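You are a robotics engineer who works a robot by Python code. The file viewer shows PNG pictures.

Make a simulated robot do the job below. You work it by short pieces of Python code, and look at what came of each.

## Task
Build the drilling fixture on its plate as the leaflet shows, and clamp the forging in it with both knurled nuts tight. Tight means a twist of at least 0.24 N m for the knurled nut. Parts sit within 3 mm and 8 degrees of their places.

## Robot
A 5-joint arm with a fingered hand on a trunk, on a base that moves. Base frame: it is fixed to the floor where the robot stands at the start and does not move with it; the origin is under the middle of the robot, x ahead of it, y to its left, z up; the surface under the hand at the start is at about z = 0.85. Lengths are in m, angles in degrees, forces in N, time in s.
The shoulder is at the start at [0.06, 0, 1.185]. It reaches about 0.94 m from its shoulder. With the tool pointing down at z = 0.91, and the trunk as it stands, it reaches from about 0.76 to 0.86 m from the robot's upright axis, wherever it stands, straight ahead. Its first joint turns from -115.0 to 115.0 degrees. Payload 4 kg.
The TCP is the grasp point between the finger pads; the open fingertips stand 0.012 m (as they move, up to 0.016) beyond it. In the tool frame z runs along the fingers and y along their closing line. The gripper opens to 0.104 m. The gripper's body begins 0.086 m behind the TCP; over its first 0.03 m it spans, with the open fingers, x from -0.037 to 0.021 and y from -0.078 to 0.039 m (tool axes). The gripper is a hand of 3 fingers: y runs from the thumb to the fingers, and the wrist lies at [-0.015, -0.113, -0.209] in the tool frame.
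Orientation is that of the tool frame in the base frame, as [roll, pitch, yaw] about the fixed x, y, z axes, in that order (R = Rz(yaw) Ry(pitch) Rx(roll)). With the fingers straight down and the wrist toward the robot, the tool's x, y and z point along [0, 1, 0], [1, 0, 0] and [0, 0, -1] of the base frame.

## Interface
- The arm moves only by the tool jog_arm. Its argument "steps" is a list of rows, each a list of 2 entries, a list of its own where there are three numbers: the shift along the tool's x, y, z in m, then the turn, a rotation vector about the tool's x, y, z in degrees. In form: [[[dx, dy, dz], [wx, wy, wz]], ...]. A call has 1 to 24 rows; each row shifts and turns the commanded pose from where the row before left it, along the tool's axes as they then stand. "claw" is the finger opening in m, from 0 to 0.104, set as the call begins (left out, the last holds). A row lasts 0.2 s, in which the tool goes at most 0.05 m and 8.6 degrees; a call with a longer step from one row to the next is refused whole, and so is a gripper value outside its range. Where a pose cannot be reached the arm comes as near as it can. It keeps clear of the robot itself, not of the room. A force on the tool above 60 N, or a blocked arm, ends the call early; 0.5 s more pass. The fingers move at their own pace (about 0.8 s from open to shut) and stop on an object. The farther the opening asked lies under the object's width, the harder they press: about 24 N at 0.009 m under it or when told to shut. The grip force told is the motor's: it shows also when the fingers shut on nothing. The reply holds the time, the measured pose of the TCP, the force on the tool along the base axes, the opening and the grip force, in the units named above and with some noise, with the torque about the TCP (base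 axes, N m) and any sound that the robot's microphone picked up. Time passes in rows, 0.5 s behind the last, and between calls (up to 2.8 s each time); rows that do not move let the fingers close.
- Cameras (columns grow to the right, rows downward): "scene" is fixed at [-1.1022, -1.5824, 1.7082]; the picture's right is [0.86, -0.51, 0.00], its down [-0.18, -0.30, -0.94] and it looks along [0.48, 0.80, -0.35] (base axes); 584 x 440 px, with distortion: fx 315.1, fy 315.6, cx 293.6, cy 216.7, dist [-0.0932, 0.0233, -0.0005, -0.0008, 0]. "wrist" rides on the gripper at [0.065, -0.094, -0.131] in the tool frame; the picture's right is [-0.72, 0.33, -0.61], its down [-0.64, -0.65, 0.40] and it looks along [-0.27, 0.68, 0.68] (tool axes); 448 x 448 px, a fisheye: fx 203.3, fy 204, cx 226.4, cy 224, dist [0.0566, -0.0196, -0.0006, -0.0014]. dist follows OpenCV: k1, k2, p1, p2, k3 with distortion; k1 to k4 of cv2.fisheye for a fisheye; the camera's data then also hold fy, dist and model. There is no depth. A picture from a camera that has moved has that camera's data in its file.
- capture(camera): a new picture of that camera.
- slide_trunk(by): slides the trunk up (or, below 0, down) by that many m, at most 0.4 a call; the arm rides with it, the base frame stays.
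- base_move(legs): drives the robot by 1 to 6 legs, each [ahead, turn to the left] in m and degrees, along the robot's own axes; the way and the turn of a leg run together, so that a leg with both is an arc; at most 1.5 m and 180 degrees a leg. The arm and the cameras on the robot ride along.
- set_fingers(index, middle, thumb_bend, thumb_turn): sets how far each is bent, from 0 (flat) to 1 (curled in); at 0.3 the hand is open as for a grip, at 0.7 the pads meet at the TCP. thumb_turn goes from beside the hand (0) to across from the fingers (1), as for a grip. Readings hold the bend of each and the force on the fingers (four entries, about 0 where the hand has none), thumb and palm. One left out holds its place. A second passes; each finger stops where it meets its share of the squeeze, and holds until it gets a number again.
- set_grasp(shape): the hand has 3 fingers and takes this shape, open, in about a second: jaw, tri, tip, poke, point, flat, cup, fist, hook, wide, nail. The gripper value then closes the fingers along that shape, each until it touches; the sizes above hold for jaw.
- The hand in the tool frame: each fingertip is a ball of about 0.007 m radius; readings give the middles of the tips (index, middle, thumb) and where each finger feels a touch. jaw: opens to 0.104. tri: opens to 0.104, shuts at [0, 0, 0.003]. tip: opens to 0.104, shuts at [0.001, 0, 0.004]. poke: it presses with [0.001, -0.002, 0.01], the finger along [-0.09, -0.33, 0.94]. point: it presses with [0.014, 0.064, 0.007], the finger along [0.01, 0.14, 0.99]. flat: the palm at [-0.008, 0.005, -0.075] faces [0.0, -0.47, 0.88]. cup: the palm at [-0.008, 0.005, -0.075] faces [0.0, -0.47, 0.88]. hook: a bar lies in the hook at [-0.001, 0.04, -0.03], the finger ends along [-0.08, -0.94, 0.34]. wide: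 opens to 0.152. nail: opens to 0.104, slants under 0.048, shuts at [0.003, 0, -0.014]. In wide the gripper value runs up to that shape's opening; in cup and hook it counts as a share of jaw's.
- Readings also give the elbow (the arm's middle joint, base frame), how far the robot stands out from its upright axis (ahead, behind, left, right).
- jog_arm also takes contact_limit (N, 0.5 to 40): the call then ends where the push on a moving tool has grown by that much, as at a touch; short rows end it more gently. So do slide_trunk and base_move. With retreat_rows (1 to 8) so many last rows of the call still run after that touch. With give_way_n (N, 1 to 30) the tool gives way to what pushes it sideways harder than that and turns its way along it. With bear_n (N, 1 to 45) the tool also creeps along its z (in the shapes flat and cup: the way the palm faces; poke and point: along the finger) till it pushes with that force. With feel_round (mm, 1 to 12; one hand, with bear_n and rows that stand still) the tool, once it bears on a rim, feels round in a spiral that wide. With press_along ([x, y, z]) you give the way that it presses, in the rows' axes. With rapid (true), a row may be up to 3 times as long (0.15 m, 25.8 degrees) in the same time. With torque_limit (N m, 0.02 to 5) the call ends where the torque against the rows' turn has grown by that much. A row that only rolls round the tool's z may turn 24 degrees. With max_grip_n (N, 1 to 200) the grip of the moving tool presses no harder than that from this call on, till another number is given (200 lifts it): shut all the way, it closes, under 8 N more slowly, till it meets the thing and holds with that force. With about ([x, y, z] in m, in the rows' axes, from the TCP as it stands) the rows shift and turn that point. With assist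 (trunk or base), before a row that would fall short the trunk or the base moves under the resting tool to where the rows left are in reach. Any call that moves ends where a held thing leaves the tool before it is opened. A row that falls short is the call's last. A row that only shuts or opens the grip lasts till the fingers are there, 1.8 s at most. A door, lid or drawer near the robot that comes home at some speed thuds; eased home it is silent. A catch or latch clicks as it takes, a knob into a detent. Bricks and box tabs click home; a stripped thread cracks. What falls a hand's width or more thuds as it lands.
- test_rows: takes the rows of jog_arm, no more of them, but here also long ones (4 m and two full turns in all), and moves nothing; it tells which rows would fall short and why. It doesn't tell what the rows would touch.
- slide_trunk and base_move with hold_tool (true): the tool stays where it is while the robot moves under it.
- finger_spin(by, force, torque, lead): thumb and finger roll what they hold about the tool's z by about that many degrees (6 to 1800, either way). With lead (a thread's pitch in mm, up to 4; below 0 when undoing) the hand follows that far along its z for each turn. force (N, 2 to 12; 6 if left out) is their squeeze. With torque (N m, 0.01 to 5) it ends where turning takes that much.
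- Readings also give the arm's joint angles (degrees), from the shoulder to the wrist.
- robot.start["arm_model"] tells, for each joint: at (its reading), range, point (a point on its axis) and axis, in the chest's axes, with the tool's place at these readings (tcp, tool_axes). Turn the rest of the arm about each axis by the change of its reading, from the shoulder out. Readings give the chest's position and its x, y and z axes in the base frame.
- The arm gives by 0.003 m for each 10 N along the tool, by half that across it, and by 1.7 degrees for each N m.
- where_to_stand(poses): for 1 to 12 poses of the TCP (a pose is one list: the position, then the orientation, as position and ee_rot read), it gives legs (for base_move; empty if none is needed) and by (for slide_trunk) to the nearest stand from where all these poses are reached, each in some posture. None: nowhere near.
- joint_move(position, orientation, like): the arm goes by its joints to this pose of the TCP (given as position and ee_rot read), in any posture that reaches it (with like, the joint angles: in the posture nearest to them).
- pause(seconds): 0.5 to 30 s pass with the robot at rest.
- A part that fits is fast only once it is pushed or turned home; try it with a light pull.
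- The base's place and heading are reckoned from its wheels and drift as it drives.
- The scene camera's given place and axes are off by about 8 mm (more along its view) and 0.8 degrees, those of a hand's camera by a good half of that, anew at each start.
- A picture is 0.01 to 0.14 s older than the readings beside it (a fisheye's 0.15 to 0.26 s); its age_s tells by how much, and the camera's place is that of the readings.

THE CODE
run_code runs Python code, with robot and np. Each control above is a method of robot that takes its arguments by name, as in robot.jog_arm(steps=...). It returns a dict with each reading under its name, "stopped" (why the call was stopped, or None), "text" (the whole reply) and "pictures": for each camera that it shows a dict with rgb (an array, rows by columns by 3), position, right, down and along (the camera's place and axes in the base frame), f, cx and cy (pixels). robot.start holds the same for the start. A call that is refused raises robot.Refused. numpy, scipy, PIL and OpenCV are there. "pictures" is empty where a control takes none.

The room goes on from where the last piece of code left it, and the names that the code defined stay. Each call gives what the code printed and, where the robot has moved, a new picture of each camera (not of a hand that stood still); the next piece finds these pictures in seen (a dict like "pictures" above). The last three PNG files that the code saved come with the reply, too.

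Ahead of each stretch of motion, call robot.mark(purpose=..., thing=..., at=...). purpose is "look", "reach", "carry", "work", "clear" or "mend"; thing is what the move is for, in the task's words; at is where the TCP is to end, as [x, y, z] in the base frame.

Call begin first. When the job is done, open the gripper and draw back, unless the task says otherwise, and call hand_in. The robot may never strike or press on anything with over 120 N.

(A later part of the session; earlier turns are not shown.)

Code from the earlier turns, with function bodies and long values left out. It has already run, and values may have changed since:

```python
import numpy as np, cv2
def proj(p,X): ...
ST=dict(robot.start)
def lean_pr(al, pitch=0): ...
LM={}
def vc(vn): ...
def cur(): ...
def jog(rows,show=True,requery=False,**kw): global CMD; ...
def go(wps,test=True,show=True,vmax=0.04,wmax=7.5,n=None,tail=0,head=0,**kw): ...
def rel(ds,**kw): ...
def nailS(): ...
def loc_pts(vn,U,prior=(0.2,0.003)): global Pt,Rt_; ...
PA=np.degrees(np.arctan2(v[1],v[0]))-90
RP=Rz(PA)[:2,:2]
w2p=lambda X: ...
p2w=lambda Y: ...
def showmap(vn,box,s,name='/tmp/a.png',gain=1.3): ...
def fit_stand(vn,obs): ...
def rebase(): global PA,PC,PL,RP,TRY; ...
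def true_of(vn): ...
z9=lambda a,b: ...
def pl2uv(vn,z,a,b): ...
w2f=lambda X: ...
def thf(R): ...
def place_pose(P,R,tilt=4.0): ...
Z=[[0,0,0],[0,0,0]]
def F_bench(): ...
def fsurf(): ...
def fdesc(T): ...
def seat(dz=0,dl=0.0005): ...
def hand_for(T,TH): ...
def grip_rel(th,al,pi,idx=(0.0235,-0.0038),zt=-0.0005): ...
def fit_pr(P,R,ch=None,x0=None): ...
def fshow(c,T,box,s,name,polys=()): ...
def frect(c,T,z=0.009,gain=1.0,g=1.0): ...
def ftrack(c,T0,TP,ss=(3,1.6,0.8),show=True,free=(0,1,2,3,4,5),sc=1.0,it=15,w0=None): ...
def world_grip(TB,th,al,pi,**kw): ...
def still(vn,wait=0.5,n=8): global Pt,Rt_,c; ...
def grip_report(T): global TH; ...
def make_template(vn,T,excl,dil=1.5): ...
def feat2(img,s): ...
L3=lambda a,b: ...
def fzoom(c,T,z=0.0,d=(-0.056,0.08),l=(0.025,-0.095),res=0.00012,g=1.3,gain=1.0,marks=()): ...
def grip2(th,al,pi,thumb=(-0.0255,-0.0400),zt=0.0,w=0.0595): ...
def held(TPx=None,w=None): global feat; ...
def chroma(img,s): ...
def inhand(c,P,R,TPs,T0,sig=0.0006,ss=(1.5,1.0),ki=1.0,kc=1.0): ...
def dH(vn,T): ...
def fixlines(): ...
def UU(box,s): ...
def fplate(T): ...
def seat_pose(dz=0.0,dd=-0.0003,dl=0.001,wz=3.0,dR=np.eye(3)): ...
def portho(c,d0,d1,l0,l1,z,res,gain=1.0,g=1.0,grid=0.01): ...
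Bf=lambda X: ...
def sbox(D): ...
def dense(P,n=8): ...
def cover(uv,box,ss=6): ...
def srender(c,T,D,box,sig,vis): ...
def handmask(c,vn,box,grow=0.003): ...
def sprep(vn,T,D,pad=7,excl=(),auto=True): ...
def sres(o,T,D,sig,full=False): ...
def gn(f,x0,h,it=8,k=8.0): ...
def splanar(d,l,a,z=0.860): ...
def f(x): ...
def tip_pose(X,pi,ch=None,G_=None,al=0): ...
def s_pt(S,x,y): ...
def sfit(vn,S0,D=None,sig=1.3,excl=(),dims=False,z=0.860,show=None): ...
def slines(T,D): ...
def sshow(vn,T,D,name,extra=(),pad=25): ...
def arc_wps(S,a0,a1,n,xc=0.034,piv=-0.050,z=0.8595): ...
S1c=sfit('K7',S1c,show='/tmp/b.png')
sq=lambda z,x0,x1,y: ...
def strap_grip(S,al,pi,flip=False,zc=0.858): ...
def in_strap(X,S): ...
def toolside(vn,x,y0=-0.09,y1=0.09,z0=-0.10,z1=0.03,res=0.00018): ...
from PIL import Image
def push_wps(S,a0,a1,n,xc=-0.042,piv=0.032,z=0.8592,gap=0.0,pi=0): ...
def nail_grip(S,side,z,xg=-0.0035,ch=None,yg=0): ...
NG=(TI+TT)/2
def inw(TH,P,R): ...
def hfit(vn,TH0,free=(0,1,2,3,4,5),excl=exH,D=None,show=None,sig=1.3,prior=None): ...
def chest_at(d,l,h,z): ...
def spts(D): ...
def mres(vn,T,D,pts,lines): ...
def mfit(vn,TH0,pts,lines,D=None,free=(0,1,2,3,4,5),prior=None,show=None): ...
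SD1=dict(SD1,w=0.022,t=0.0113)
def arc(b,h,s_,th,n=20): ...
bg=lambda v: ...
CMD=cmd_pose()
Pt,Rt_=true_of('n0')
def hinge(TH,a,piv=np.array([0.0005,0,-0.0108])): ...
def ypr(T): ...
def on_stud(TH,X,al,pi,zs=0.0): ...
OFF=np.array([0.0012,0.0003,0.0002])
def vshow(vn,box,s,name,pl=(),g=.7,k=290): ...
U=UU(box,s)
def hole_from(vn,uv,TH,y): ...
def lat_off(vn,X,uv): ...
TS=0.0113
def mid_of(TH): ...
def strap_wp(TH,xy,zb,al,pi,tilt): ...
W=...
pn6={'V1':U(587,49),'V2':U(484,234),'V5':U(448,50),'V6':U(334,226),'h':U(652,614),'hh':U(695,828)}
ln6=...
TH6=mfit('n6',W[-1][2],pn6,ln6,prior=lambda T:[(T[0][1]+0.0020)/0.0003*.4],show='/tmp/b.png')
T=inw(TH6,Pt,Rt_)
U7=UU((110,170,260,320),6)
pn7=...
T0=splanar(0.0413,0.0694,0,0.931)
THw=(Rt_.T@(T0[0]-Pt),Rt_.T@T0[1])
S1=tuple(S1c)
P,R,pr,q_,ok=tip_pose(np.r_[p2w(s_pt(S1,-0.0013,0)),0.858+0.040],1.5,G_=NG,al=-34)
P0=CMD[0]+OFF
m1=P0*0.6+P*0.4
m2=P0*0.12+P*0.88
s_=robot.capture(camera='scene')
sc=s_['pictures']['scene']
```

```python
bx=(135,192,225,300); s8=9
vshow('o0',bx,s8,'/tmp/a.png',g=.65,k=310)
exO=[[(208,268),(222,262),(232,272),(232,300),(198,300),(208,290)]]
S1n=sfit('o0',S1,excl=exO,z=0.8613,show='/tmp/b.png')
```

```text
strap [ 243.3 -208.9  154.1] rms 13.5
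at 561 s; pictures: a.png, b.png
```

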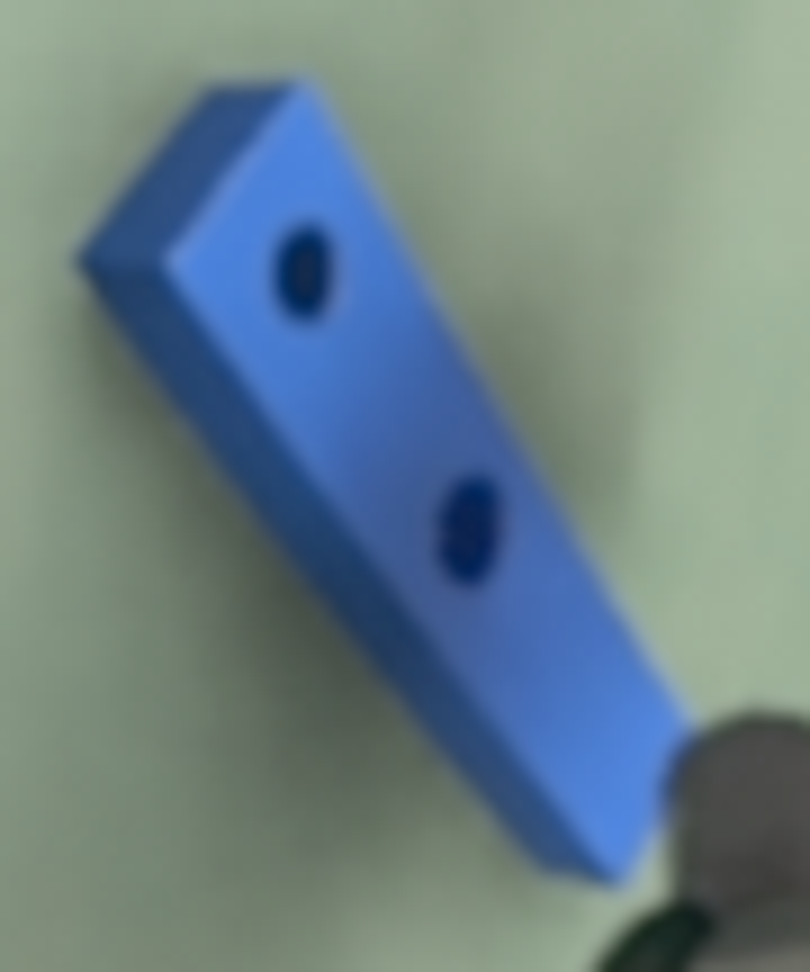

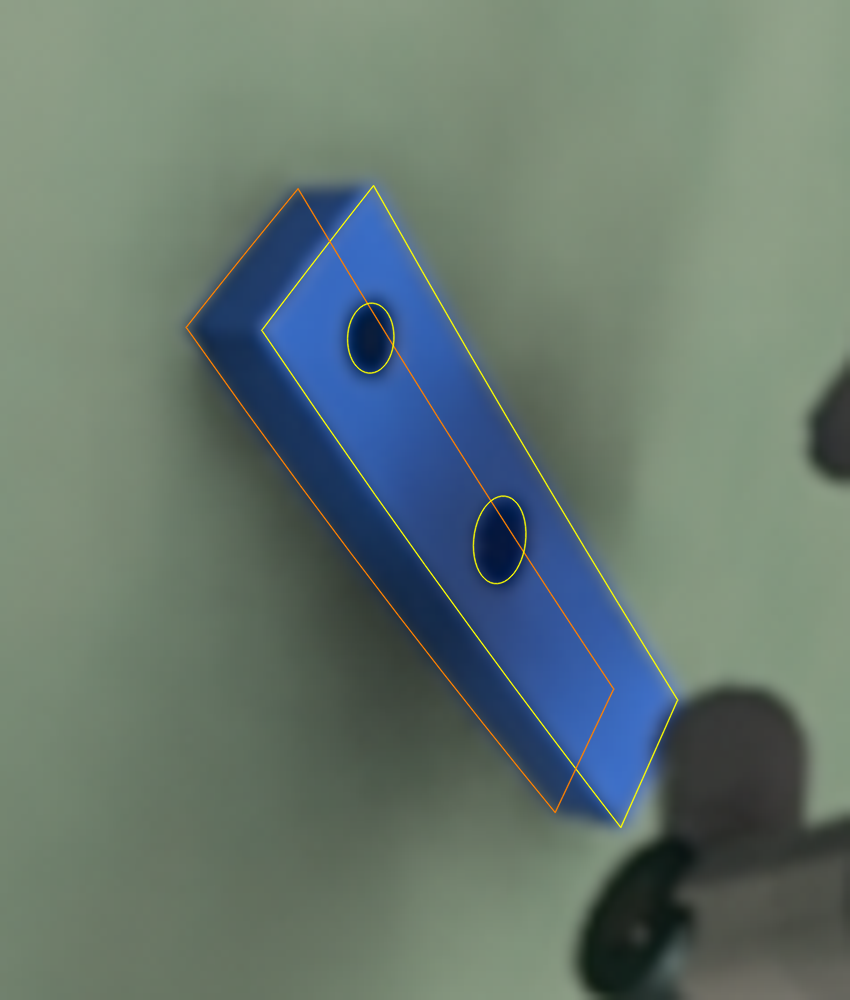

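```python
S1=S1n; OFF=np.array([0.0008,-0.0002,0.0012])
P,R,pr,q_,ok=tip_pose(np.r_[p2w(s_pt(S1,0.002,0)),0.858],0.8,G_=NG+[0,-0.0015,0],al=-36)
cam=P+R@[0.065,-0.094,-0.131]; print(P,q_.round(1),ok,'closing',np.degrees(np.arctan2(R[1,1],R[0,1]))-PA,'cam',w2p(cam[:2]),cam[2])
r=go([np.r_[P+[0,0,0.02],pr],np.r_[P+[0,0,0.005],pr]],vmax=0.005,contact_limit=4)
if not r['stopped']: r=go([np.r_[P+[0,0,-0.003],pr]],vmax=0.0013,contact_limit=2.5)
p=still('o1',0.5)
print(ST['fingertips'],ST['finger forces'],ST.get('touch'))
tp=Pt+np.array(ST['fingertips'])@Rt_.T; T=splanar(*S1,0.8613); print((tp-T[0])@T[1])
sshow('o1',T,SD1,'/tmp/a.png',pad=40)
```

```text
[ 0.4979 -0.5406  0.8475] [ 67.6  66.5   0.   59.7   0.    4.6 -51. ] True closing 61.108165642517264 cam [ 0.0926 -0.2306] 0.9165612846531076
clock: 562.7 | position: [0.499, -0.5406, 0.8524] | ft_force: [0.5, 1.5, -0.5] | torque: [0.04, -0.01, -0.01] | grip_width: 0.0338 | finger_force: 0.0 | bend: [0.68, 0.93, 0.49, 1.0] | finger forces: [0.0, 0.0, 0.1, 0.0, 0.0, 0.1] | fingertips: [[0.0024, 0.0233, -0.0131], [-0.0092, -0.0037, -0.0471], [0.0014, -0.0256, -0.015]] | rot [-179.3, 35.8, 137.2] | cmd [ 0.4971 -0.5404  0.8513]
clock: 564.5 | position: [0.4977, -0.5411, 0.8477] | ft_force: [-0.1, 0.3, 0.7] | torque: [0.03, 0.04, -0.04] | grip_width: 0.0343 | finger_force: 0.1 | bend: [0.69, 0.93, 0.49, 1.0] | finger forces: [0.8, 0.1, 0.1, 0.0, 0.0, 0.0] | fingertips: [[0.0024, 0.0233, -0.0131], [-0.0092, -0.0037, -0.0471], [0.0014, -0.0256, -0.015]] | touch: [[0.0048, 0.02, -0.0073], -, -] | stopped in row 6: the force on the tool changed by as much as was asked; the commanded pose now lies on the row's line, as far along as the tool got | rot [-179.3, 35.8, 137.2] | cmd [ 0.4976 -0.5401  0.8472]
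o1 [ 0.498  -0.5398  0.8483] cmd [ 0.4976 -0.5401  0.8472] F [-0.63, -0.11, 0.98] tq [0.01, -0.01, 0.01]
[[0.0024, 0.0233, -0.0131], [-0.0092, -0.0037, -0.0471], [0.0014, -0.0256, -0.015]] [1.4, 0.0, 0.1, 0.1, 0.0, 0.0] [[0.0046, 0.0206, -0.0062], None, None]
[[ 0.0007 -0.0254 -0.0041]
 [ 0.0127  0.0006  0.0306]
 [ 0.0036  0.0234 -0.0014]]
at 565 s; pictures: scene, wrist, a.png
```

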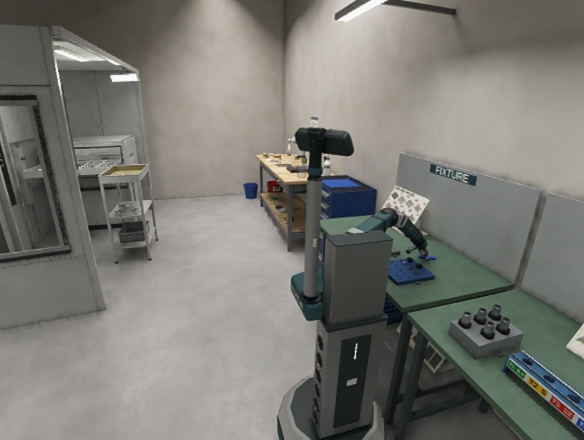

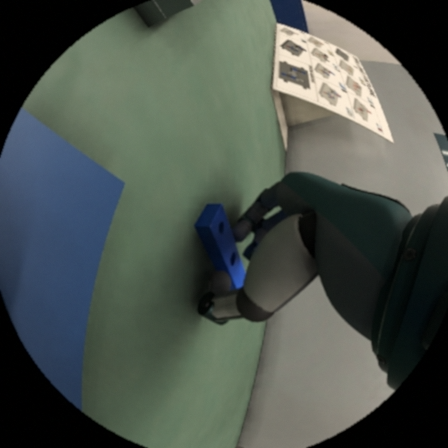

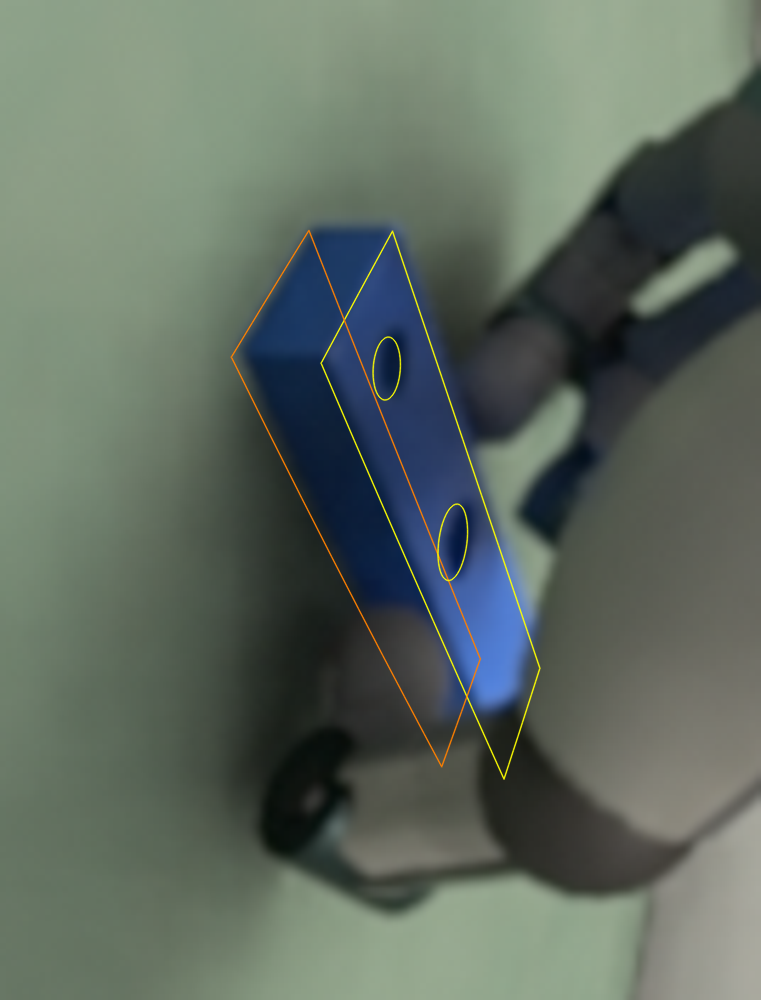

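```python
dn=(CMD[1].T@[0,0,-1.]).tolist()
r=jog([Z]*5,claw=0.0,max_grip_n=7.5,bear_n=2.5,press_along=dn)
print(ST['fingertips'],ST['finger forces'],ST.get('touch'))
p=still('o2',0)
ok_=ST['touch'][0] and ST['touch'][2] and 0.018<ST['touch'][0][1]-ST['touch'][2][1]<0.026 and min(ST['finger forces'][0],ST['finger forces'][4])>5
box=(180,192,270,302); s=9
vshow('o2',box,s,'/tmp/b.png',g=.6,k=330)
if ok_:
    robot.mark(purpose='carry',thing='strap',at=[float(x) for x in LM['SRt']-[0,0,0.027]])
    r=rel([[0,0,dz] for dz in(0.002,0.003,0.004,0.006,0.006,0.005,0.003,0.001,0,0,0)],max_grip_n=10)
    print(ST['fingertips'],ST['finger forces'],ST.get('touch'))
    p=still('o3',0); vshow('o3',box,s,'/tmp/a.png',g=.6,k=330)
```

```text
clock: 567.7 | position: [0.4975, -0.5414, 0.8481] | ft_force: [0.4, -1.5, 0.7] | mean force: [-0.43, -1.38, 2.85] | torque: [0.03, 0.03, 0.03] | grip_width: 0.0164 | finger_force: 6.2 | bend: [0.73, 1.0, 0.5, 1.0] | finger forces: [8.8, 0.0, 0.0, 0.0, 7.8, 0.0] | fingertips: [[0.003, 0.0143, -0.0131], [-0.0091, -0.0026, -0.0577], [0.003, -0.0194, -0.016]] | touch: [[0.0013, 0.0086, -0.0087], -, [0.0018, -0.0127, -0.0129]] | rot [-179.3, 35.8, 137.2] | cmd [ 0.4973 -0.541   0.8479]
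[[0.003, 0.0143, -0.0131], [-0.0091, -0.0026, -0.0577], [0.003, -0.0194, -0.016]] [8.8, 0.0, 0.0, 0.0, 7.8, 0.0] [[0.0013, 0.0086, -0.0087], None, [0.0018, -0.0127, -0.0129]]
o2 [ 0.497  -0.5396  0.8488] cmd [ 0.4973 -0.541   0.8479] F [-0.43, -1.38, 2.85] tq [0.03, 0.03, 0.03]
clock: 570.0 | position: [0.4958, -0.5419, 0.8787] | ft_force: [-0.3, -0.7, -2.4] | mean force: [0.29, -0.25, -1.83] | torque: [0.01, -0.04, 0.0] | grip_width: 0.0155 | finger_force: 9.9 | bend: [0.73, 1.0, 0.5, 1.0] | finger forces: [10.3, 0.0, 0.0, 0.0, 10.3, 0.0] | fingertips: [[0.0039, 0.0141, -0.0136], [-0.0091, -0.0026, -0.0577], [0.0031, -0.0177, -0.0147]] | touch: [[0.0007, 0.0089, -0.0099], -, [0.0016, -0.0136, -0.0123]] | rot [-179.3, 35.8, 137.2] | cmd [ 0.4973 -0.541   0.8779]
[[0.0039, 0.0141, -0.0136], [-0.0091, -0.0026, -0.0577], [0.0031, -0.0177, -0.0147]] [10.3, 0.0, 0.0, 0.0, 10.3, 0.0] [[0.0007, 0.0089, -0.0099], None, [0.0016, -0.0136, -0.0123]]
o3 [ 0.4972 -0.5409  0.8783] cmd [ 0.4973 -0.541   0.8779] F [0.29, -0.25, -1.83] tq [0.01, -0.04, 0.0]
at 570 s; pictures: scene, wrist, b.png, a.png
```

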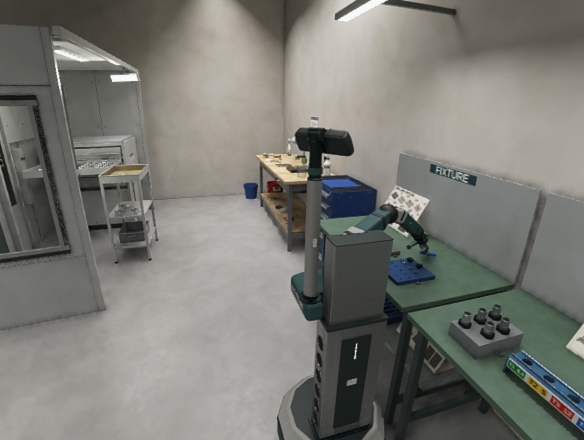

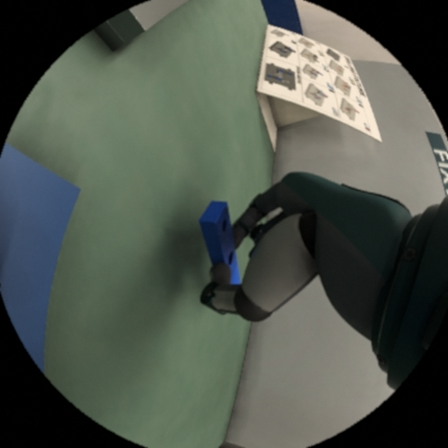

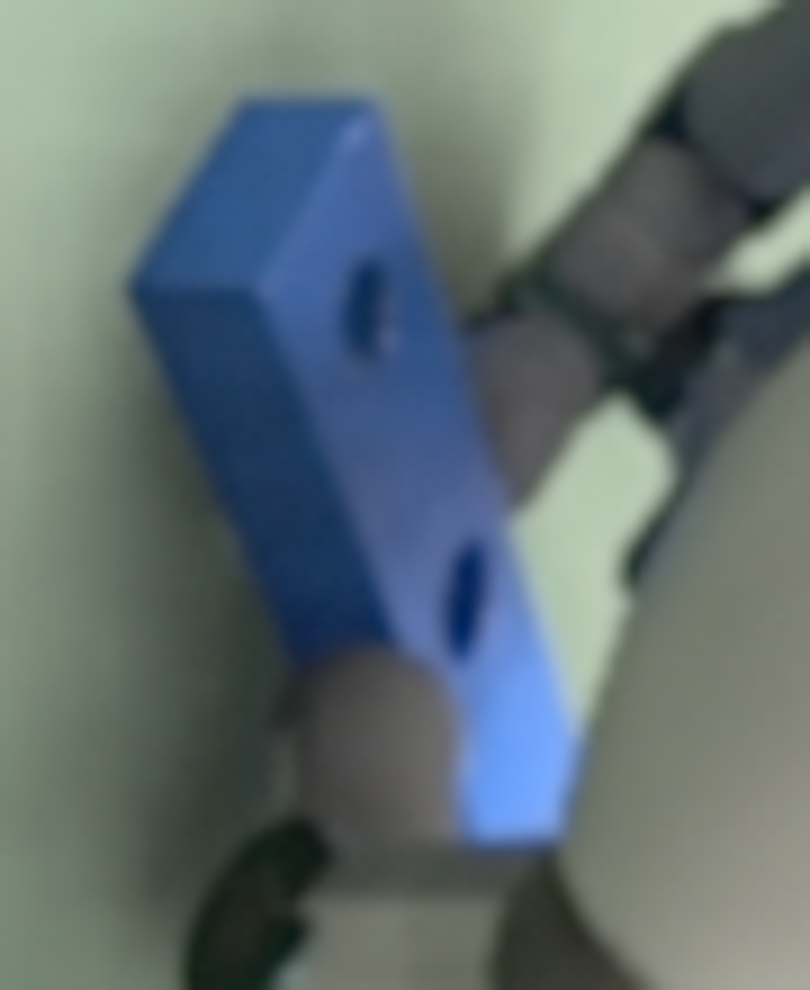

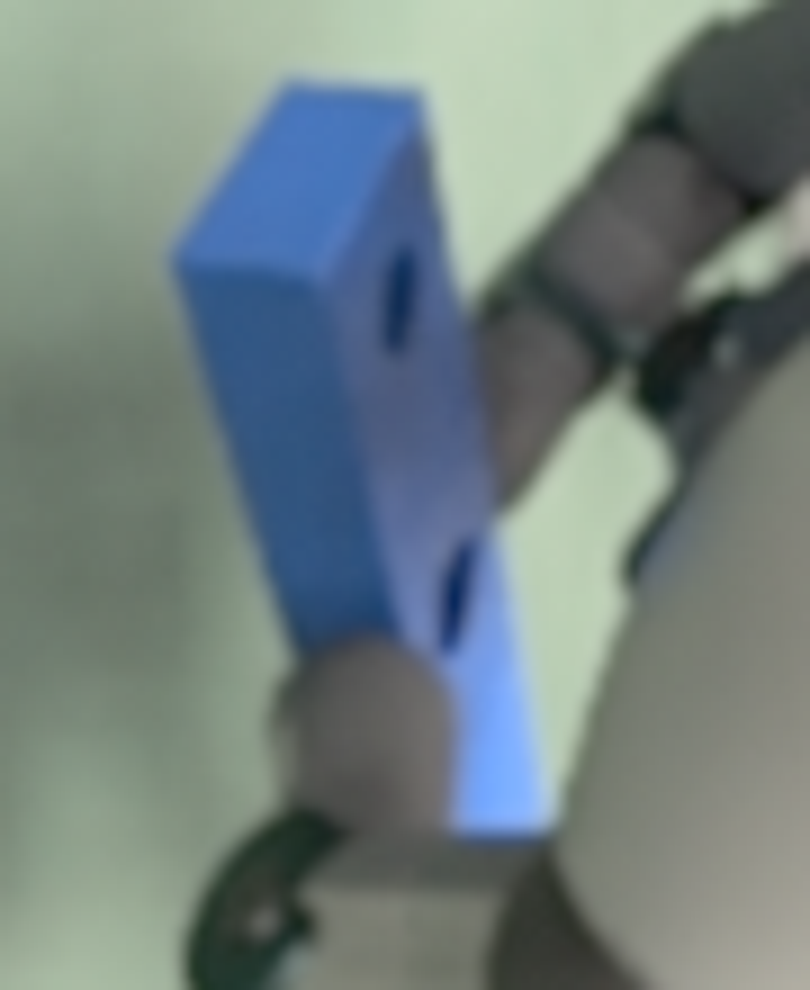

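```python
U=UU(box,s)
T=splanar(*S1,0.8613); P2_,R2_=true_of('o2'); THo=(R2_.T@(T[0]-P2_),R2_.T@T[1])
ypri=lambda y0:(lambda T:[(T[0][1]-y0)/0.0003*.4])
po2={'V3':U(380,97),'V0':U(260,292),'V7':U(243,97),'V4':U(127,287),'hh':U(368,308),'h':U(466,600)}
lo2=[(('V3','V2'),U(580,740)),(('V3','V2'),U(456,330)),(('V4','V5'),U(290,655)),(('V0','V1'),U(395,625))]
THo2=mfit('o2',THo,po2,lo2); THo2=mfit('o2',THo,po2,lo2,prior=ypri(-0.002))
po3={'V3':U(422,90),'V0':U(326,280),'V7':U(286,78),'V4':U(171,262),'hh':U(400,298),'h':U(457,594)}
lo3=[(('V3','V2'),U(550,810)),(('V3','V2'),U(474,325)),(('V4','V5'),U(295,655)),(('V0','V1'),U(395,620))]
THo3=mfit('o3',THo2,po3,lo3); THo3=mfit('o3',THo2,po3,lo3,prior=ypri(-0.0022),show='/tmp/a.png')
for al in(-36,-39,-42,-45):
  for pi in(-2,0,2,4):
    P,R,pr,q_,ok=on_stud(THo3,LM['SRt'],al,pi,-TS); cam=P+R@[0.065,-0.094,-0.131]
    print(al,pi,'as held',ypr(inw(THo3,P,R)).round(1),q_.round(0),ok,'cam',w2p(cam[:2]).round(3),(cam[2]-0.0275).round(3))
```

```text
o2 dx [ 1.4  0.   0.6 -0.1  0.3 -2. ] sd [0.7 0.7 0.5 0.6 0.4 0.5] res [-0.2 -0.1  0.4  0.1  0.4 -0.1 -0.5 -0.3 -0.1  0.4  0.2 -0.  -0.1 -0.5  0.3  0. ] 
  yaw,pitch,roll [152.    0.3  -0.1] hole [ 0.242  -0.2083] 0.8619 in tool [-0.0012 -0.0016 -0.0154]
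o2 dx [ 1.7  0.3  0.8  0.   0.3 -2. ] sd [0.4 0.3 0.2 0.6 0.4 0.5] res [-0.2 -0.2  0.4  0.1  0.4 -0.2 -0.6 -0.2 -0.1  0.4  0.3  0.1 -0.1 -0.5  0.2  0.   0.1] 
  yaw,pitch,roll [152.    0.3   0. ] hole [ 0.2416 -0.2085] 0.8621 in tool [-0.0011 -0.0019 -0.0157]
o3 dx [-0.3 -1.  -1.3  1.  -5.6 -1.1] sd [0.7 0.7 0.5 0.6 0.3 0.5] res [ 0.4 -0.2 -0.6 -0.1  0.3 -0.  -0.  -0.   0.1  0.5  0.3 -0.2 -0.1 -0.8 -0.3  0.8] 
  yaw,pitch,roll [150.9  -5.3   1.1] hole [ 0.2429 -0.209 ] 0.8904 in tool [-0.0006 -0.0009 -0.0146]
o3 dx [ 0.7  0.1 -0.6  1.3 -5.6 -1.1] sd [0.4 0.3 0.2 0.6 0.3 0.5] res [ 0.5 -0.4 -0.5 -0.1  0.1 -0.2 -0.2  0.   0.2  0.6  0.4  0.2 -0.2 -0.8 -0.5  0.8  0.3] 
  yaw,pitch,roll [150.8  -5.3   1.4] hole [ 0.2415 -0.2095] 0.8911 in tool [-0.0002 -0.002  -0.0157]
-36 -2 as held [173.3  -5.4  -1.4] [ 44.  34.   0. 107.   0. -12. -49.] True cam [-0.172 -0.133] 0.981
-36 0 as held [174.2  -5.4   0.6] [ 44.  34.   0. 106.   0.  -9. -50.] True cam [-0.171 -0.133] 0.984
-36 2 as held [175.2  -5.4   2.6] [ 44.  34.   0. 105.   0.  -7. -52.] True cam [-0.169 -0.134] 0.987
-36 4 as held [176.3  -5.4   4.6] [ 44.  34.   0. 104.   0.  -4. -54.] True cam [-0.167 -0.134] 0.991
-39 -2 as held [175.3  -2.4  -1.4] [ 44.  34.   0. 108.   0. -15. -52.] True cam [-0.173 -0.137] 0.975
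-39 0 as held [176.3  -2.4   0.6] [ 44.  34.   0. 107.   0. -12. -53.] True cam [-0.171 -0.138] 0.978
-39 2 as held [177.4  -2.4   2.6] [ 44.  34.   0. 106.   0. -10. -55.] True cam [-0.169 -0.138] 0.981
-39 4 as held [178.5  -2.4   4.6] [ 44.  34.   0. 105.   0.  -8. -57.] True cam [-0.167 -0.139] 0.984
-42 -2 as held [177.2   0.6  -1.4] [ 44.  34.   0. 109.   0. -18. -55.] True cam [-0.173 -0.141] 0.968
-42 0 as held [178.2   0.6   0.6] [ 44.  34.   0. 109.   0. -16. -56.] True cam [-0.171 -0.142] 0.971
-42 2 as held [179.4   0.6   2.6] [ 44.  34.   0. 108.   0. -13. -58.] True cam [-0.169 -0.142] 0.975
-42 4 as held [-179.4    0.6    4.6] [ 44.  34.   0. 107.   0. -11. -60.] True cam [-0.168 -0.143] 0.978
-45 -2 as held [178.8   3.6  -1.4] [ 44.  34.   0. 111.   0. -22. -57.] True cam [-0.173 -0.145] 0.962
-45 0 as held [179.9   3.6   0.6] [ 44.  34.   0. 110.   0. -19. -59.] True cam [-0.171 -0.146] 0.965
-45 2 as held [-178.9    3.6    2.6] [ 43.  34.   0. 109.   0. -17. -61.] True cam [-0.169 -0.146] 0.968
-45 4 as held [-177.6    3.6    4.6] [ 43.  34.   0. 108.   0. -15. -62.] True cam [-0.168 -0.147] 0.971
at 570 s; pictures: a.png
```

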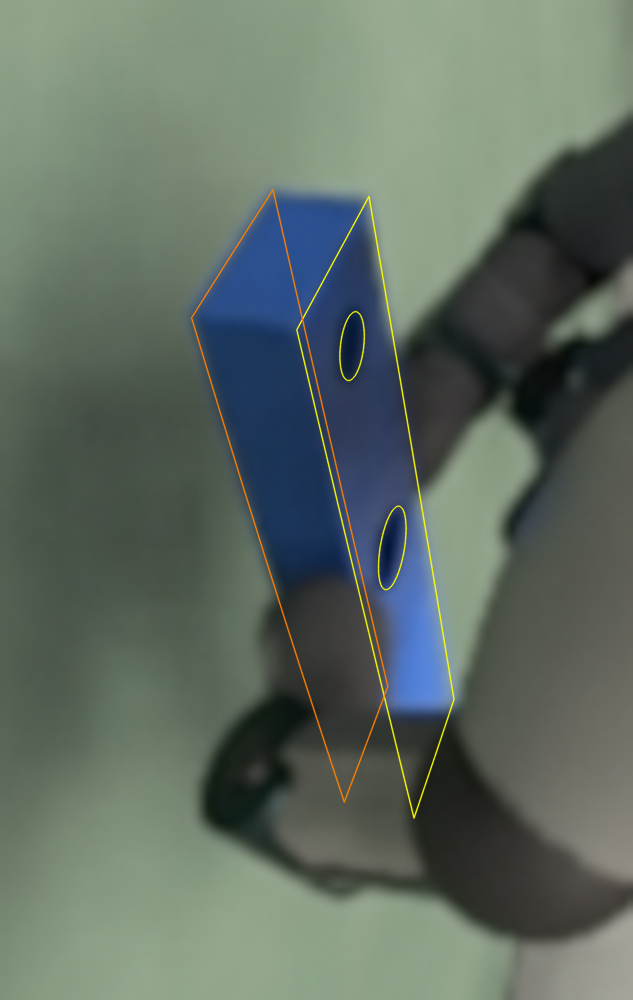

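```python
THr=THo3; OFF=np.array([0.0008,-0.0002,0.0006])
P,R,pr,q_,ok=on_stud(THr,LM['SRt']+[0,0,0.015],-44,1.3,-TS)
P0=CMD[0]+OFF; pr0=cur()[2:]
a=P0*0.93+P*0.07; a[2]=0.925; b=P0*0.6+P*0.4; b[2]=0.966; d=P0*0.15+P*0.85; d[2]=0.974
mix=lambda t:np.array(pr0)*(1-t)+np.array(pr)*t
r=go([np.r_[a,mix(.1)],np.r_[b,mix(.45)],np.r_[d,mix(.9)],np.r_[P,pr]],vmax=0.03,tail=3)
p=still('o4',0)
print(ST['fingertips'],ST.get('touch'))
box=(150,180,270,302); s=8
vshow('o4',box,s,'/tmp/a.png',fixlines()+slines(inw(THr,Pt,Rt_),SD1)); vshow('o4',box,s,'/tmp/b.png')
vshow('o4',(0,0,300,448),2.2,'/tmp/c.png',fixlines(),g=.8,k=260)
```

```text
clock: 574.1 | position: [0.26, -0.3158, 0.9598] | ft_force: [0.9, 0.6, -1.6] | mean force: [-0.09, -0.06, -1.66] | torque: [-0.02, 0.02, 0.0] | grip_width: 0.0154 | finger_force: 9.9 | bend: [0.73, 1.0, 0.5, 1.0] | finger forces: [11.5, 0.1, 0.1, 0.1, 11.4, 0.0] | fingertips: [[0.0028, 0.0146, -0.0132], [-0.0091, -0.0026, -0.0577], [0.0023, -0.0185, -0.0155]] | touch: [[0.0, 0.009, -0.0092], -, [0.0008, -0.013, -0.0113]] | rot [-178.2, 43.8, 167.3] | cmd [ 0.2612 -0.3163  0.9597]
o4 [ 0.2619 -0.3154  0.9602] cmd [ 0.2612 -0.3163  0.9597] F [-0.09, -0.06, -1.66] tq [-0.02, 0.02, 0.0]
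[[0.0028, 0.0146, -0.0132], [-0.0091, -0.0026, -0.0577], [0.0023, -0.0185, -0.0155]] [[0.0, 0.009, -0.0092], None, [0.0008, -0.013, -0.0113]]
at 574 s; pictures: scene, wrist, a.png, b.png, c.png
```

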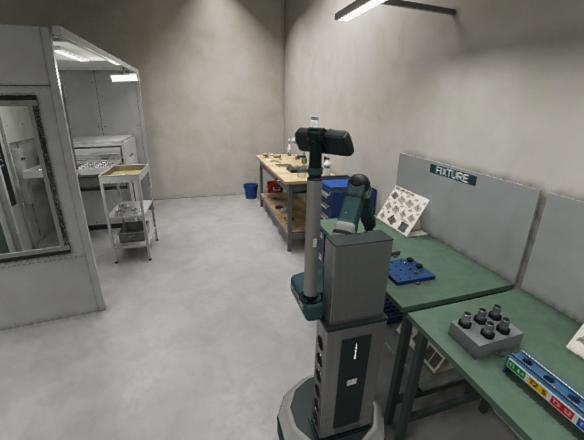

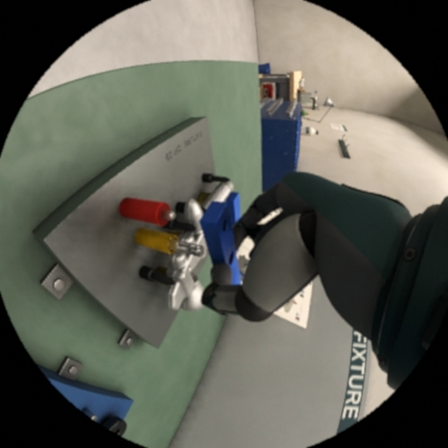

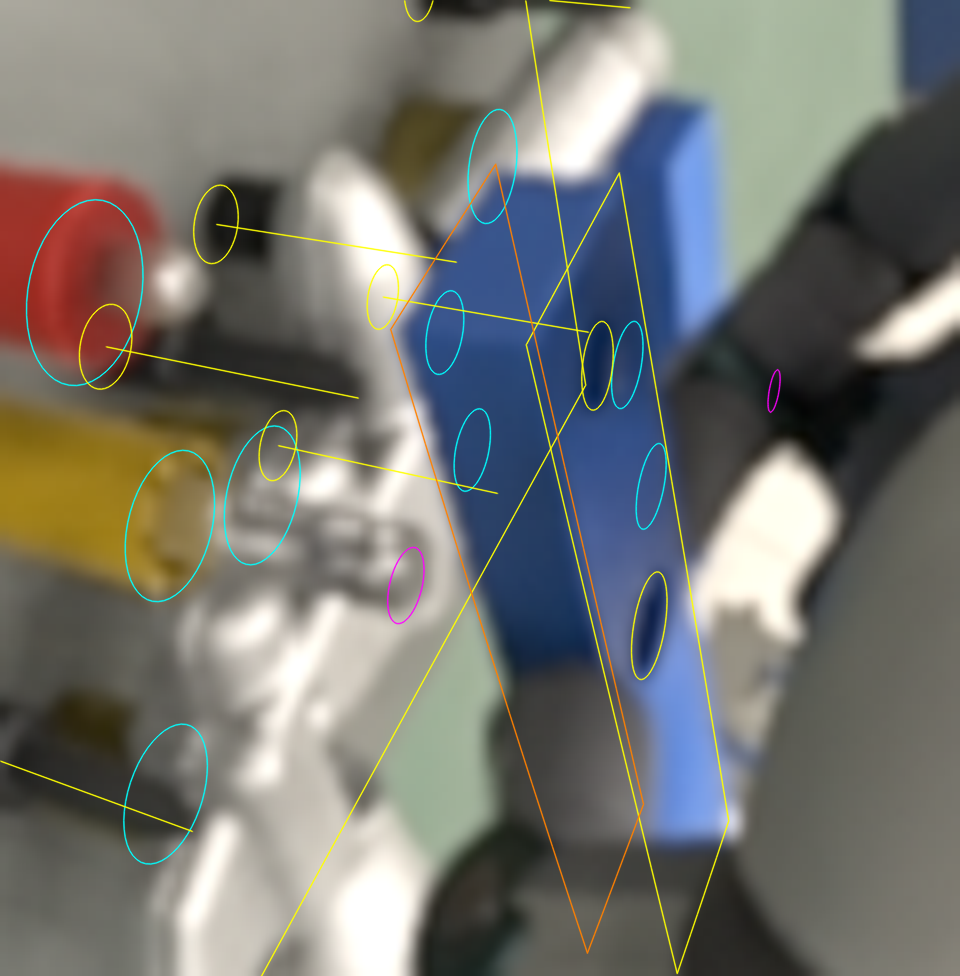

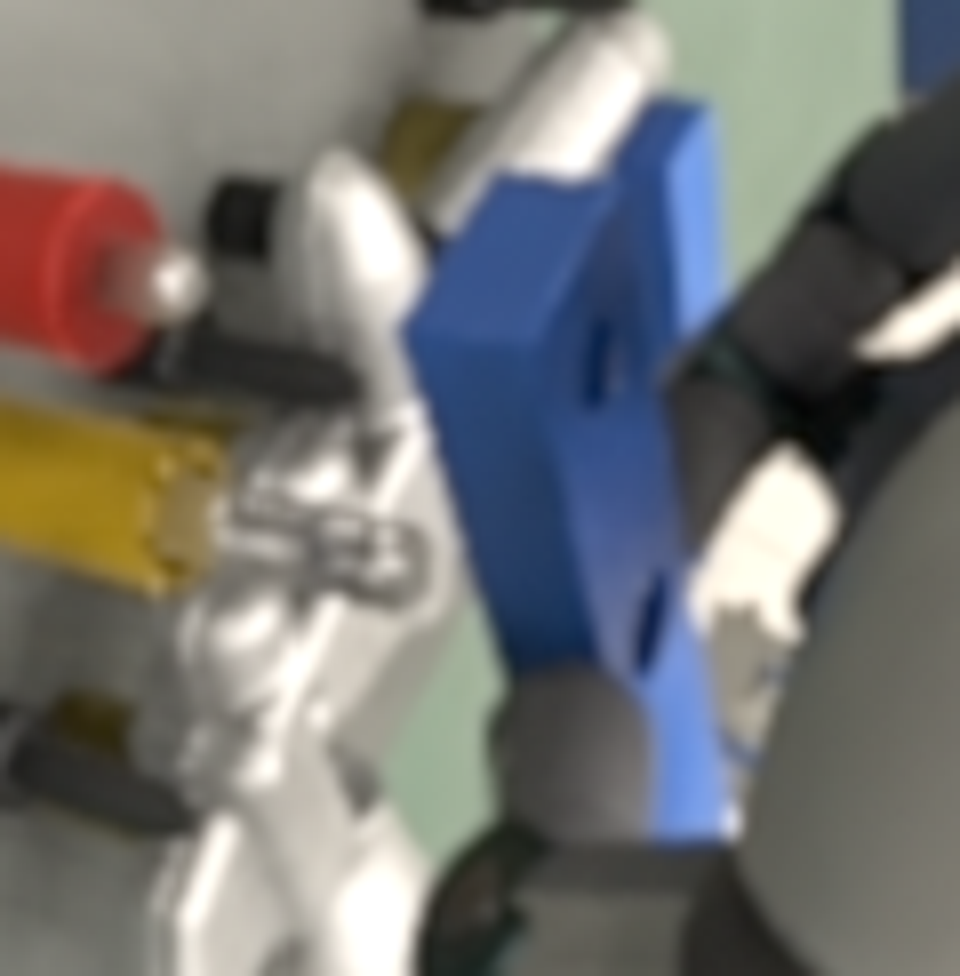

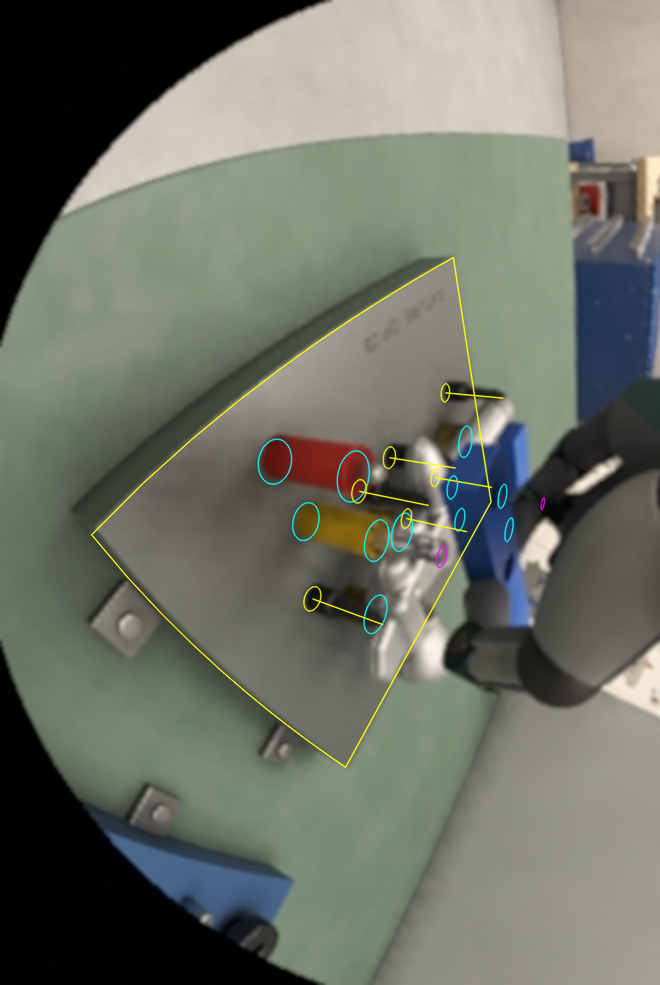

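```python
def crops(vn,ks,r=12,s=12,name='/tmp/a.png',g=.7,k=290,ncol=4):
    c=vc(vn); im=np.clip((c['rgbf']/255)**g*k,0,255).astype(np.uint8); T=[]; info={}
    for i,k_ in enumerate(ks):
        uv=proj(c,LM[k_][None])[0]; b=(int(uv[0])-r,int(uv[1])-r,int(uv[0])+r,int(uv[1])+r)
        t=np.array(Image.fromarray(im).crop(b).resize((2*r*s,2*r*s),Image.BICUBIC)); a=(uv+.5-b[:2])*s-.5
        cv2.drawMarker(t,(int(a[0]),int(a[1])),(255,0,0),cv2.MARKER_CROSS,7,1); cv2.putText(t,k_,(3,14),0,.5,(255,255,0)); T.append(t); info[k_]=(b,(i%ncol)*2*r*s,(i//ncol)*2*r*s)
    while len(T)%ncol: T.append(T[0]*0)
    Image.fromarray(np.vstack([np.hstack(T[i:i+ncol]) for i in range(0,len(T),ncol)])).save(name)
    return lambda k_,x,y: UU(info[k_][0],s)(x-info[k_][1],y-info[k_][2])
CU=crops('o4',['cBL','cBR','cTR','HR','HRt','HRp','slR','SRt'],r=14,s=10,k=330)
```

```text
at 574 s; pictures: a.png
```

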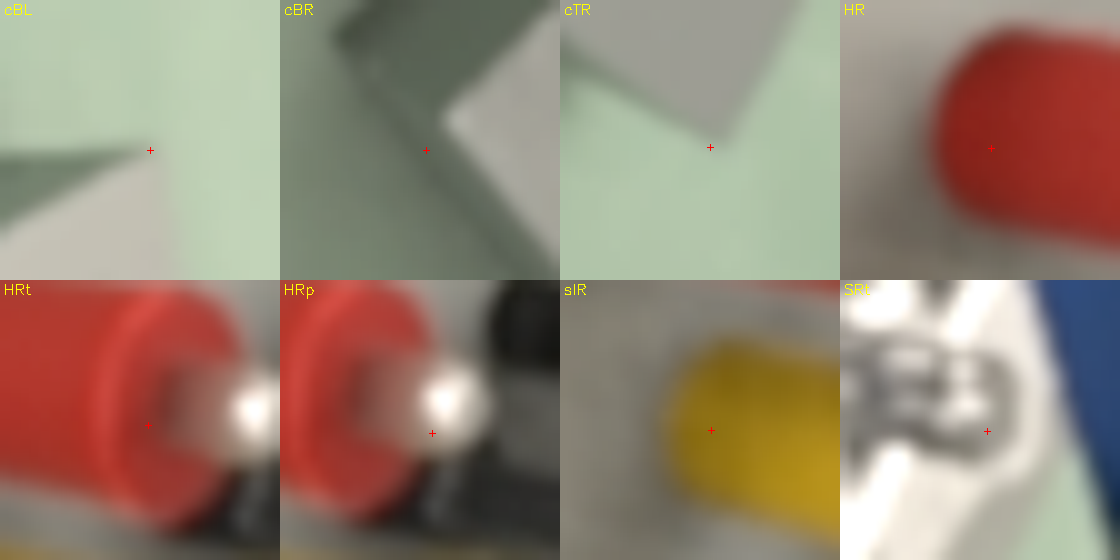

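```python
loc_pts('o4',{'cBL':CU('cBL',159,141),'cBR':CU('cBR',440,120),'cTR':CU('cTR',724,147),'HR':CU('HR',1003,124),'HRt':CU('HRt',172,401),'HRp':CU('HRp',458,410),'slR':CU('slR',722,422),'SRt':CU('SRt',996,408)},prior=(0.3,0.004))
c=vc('o4'); U=UU(box,s); im=c['rgbf']
print(np.arange(226,236)); print((im[248:267,226:236,2]).round(0).astype(int))
print(np.arange(220,229)); print((im[217:234,220:229,2]).round(0).astype(int))
po4={'V3':U(618,180),'V0':U(536,342),'V7':U(498,177),'V4':U(404,333),'hh':U(600,364),'h':U(652,624)}
lo4=[(('V3','V2'),U(724,800)),(('V3','V2'),U(668,400)),(('V4','V5'),U(508,670)),(('V0','V1'),U(598,650))]
THo4=mfit('o4',THr,po4,lo4); THo4=mfit('o4',THr,po4,lo4,prior=ypri(-0.002),show='/tmp/a.png')
T=inw(THo4,Pt,Rt_)
St=LM['SRt']+lat_off('o4',LM['SRt'],CU('SRt',975,405)); Hp=LM['HRp']+lat_off('o4',LM['HRp'],CU('HRp',445,408))
print('stud',w2p(St[:2]),'peg',w2p(Hp[:2]),'dir',bg(w2p(Hp[:2])-w2p(St[:2])))
for nm,x,X in(('mid',0,St),('heel',SD1['hh'],Hp)):
    hb=T[0]+T[1]@[x,0,-TS]; d=X-c['position']; d[2]=0; d/=np.linalg.norm(d); n=np.cross([0,0,1.],d)
    print(nm,w2p(hb[:2]),hb[2].round(4),'target-hole along',round((X-hb)@d*1e3,2),'left',round((X-hb)@n*1e3,2),RP.T@d[:2])
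```

```text
[0.17 0.25 0.3  0.65 0.18 0.41 0.87 1.33] [0.27 0.03 0.2 ] [ 1.  -2.  -1.5] true [ 0.2629 -0.3174  0.9587] OFF [ 1.7 -1.1 -1. ]
[226 227 228 229 230 231 232 233 234 235]
[[ 95  95  95  93  90  87  85  81  73  61]
 [ 94  94  95  94  92  88  86  83  78  71]
 [ 96  96  96  94  91  86  83  84  84  84]
 [ 97  97  97  96  91  79  73  80  90  98]
 [ 99  99  98  98  90  72  62  78  94 107]
 [100 100  99  96  85  64  55  78  98 116]
 [101  99  97  89  71  51  50  79 104 129]
 [100 100  95  82  58  41  50  82 111 136]
 [101 100  94  78  53  37  53  89 119 140]
 [102 100  92  73  48  37  58  98 129 144]
 [102 101  89  67  42  39  67 108 140 149]
 [102 101  87  61  38  43  78 121 150 156]
 [101 102  86  60  37  50  92 134 159 162]
 [ 96 100  86  59  39  61 106 146 166 168]
 [ 89  96  87  62  49  78 122 156 170 171]
 [ 76  89  88  74  70 101 139 164 173 172]
 [ 60  77  88  92  98 125 153 169 174 173]
 [ 47  63  84 104 121 143 162 171 173 173]
 [ 43  53  72  97 124 148 164 171 173 173]]
[220 221 222 223 224 225 226 227 228]
[[76 64 58 54 52 50 50 50 51]
 [70 62 58 54 50 48 48 50 52]
 [66 62 59 54 47 46 47 50 51]
 [65 63 60 52 43 40 45 49 52]
 [66 64 60 51 40 38 44 50 51]
 [66 64 59 50 39 37 45 51 52]
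 [66 63 58 48 38 39 48 53 54]
 [66 62 55 45 37 40 50 56 56]
 [65 62 54 44 36 41 53 58 58]
 [66 62 54 43 36 42 54 61 60]
 [66 62 54 43 36 44 59 66 65]
 [67 63 54 42 37 47 63 70 69]
 [68 64 56 45 41 51 64 70 71]
 [70 68 61 53 52 60 69 73 74]
 [72 72 69 65 66 71 76 77 77]
 [75 76 77 77 78 79 80 80 80]
 [78 80 81 83 83 84 84 84 84]]
o4 dx [-3.5 -3.  -1.1  0.7  0.5 -1. ] sd [0.8 0.8 0.4 0.6 0.3 0.5] res [ 0.3  0.2 -0.3  0.1  0.4 -0.3 -0.1 -0.3  0.2  0.3  0.  -0.1  0.3 -1.2 -0.4  0.9] 
  yaw,pitch,roll [179.4   3.    2.5] hole [-0.0384 -0.0514] 0.9691 in tool [-0.0021  0.001  -0.0125]
o4 dx [-1.2 -0.4  0.2  1.3  0.4 -1.1] sd [0.4 0.3 0.2 0.6 0.3 0.5] res [ 0.4 -0.3 -0.1  0.2  0.1 -0.7 -0.5 -0.2  0.4  0.5  0.3  0.8  0.2 -1.1 -0.9  0.9  0.5] 
  yaw,pitch,roll [179.3   2.9   3.1] hole [-0.0408 -0.0539] 0.9704 in tool [-0.0013 -0.0016 -0.015 ]
stud [-0.0424 -0.0542] peg [-0.0764 -0.0544] dir (-179.7, 0.034)
mid [-0.0402 -0.0545] 0.9591 target-hole along -1.61 left 1.55 [0.8024 0.5968]
heel [-0.0741 -0.0541] 0.9574 target-hole along -1.83 left 1.43 [0.6982 0.7159]
at 574 s; pictures: a.png
```

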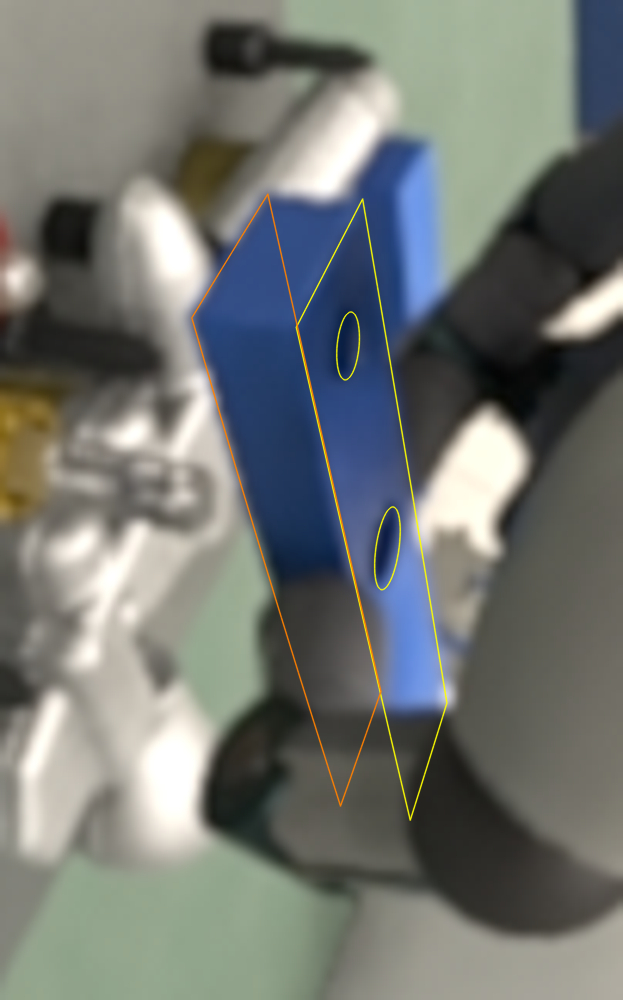

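```python
dl=-1.6e-3*np.array([0.8024,0.5968])+1.35e-3*np.array([-0.5968,0.8024]); dxy=RP@dl
r=rel([[dxy[0]/3,dxy[1]/3,-0.003]]*3+[[0,0,-0.0018]]+[[0,0,-0.0011]]*8+[[0,0,-0.0015]]*4,contact_limit=2.3)
p=still('o5',0.5)
print(ST['fingertips'],ST.get('touch'))
vshow('o5',box,s,'/tmp/a.png',fixlines()+slines(inw(THo4,Pt,Rt_),SD1)); vshow('o5',box,s,'/tmp/b.png')
```

```text
clock: 577.7 | position: [0.2579, -0.3151, 0.9357] | ft_force: [0.4, -1.3, -1.3] | torque: [-0.03, -0.02, 0.06] | grip_width: 0.0158 | finger_force: 9.8 | bend: [0.73, 1.0, 0.5, 1.0] | finger forces: [10.1, 0.0, 0.0, 0.0, 11.1, 0.1] | fingertips: [[0.0028, 0.0146, -0.0132], [-0.0091, -0.0026, -0.0577], [0.0022, -0.0185, -0.0139]] | touch: [[-0.0003, 0.0088, -0.0093], -, [0.0013, -0.0124, -0.0119]] | rot [-178.3, 43.8, 167.3] | cmd [ 0.2592 -0.3157  0.9341]
o5 [ 0.2578 -0.3153  0.9341] cmd [ 0.2592 -0.3157  0.9341] F [-0.12, -1.38, -1.41] tq [0.01, -0.01, 0.02]
[[0.0028, 0.0146, -0.0132], [-0.0091, -0.0026, -0.0577], [0.0022, -0.0185, -0.0139]] [[0.0006, 0.0088, -0.0091], None, [0.0006, -0.0139, -0.0116]]
at 578 s; pictures: scene, wrist, a.png, b.png
```

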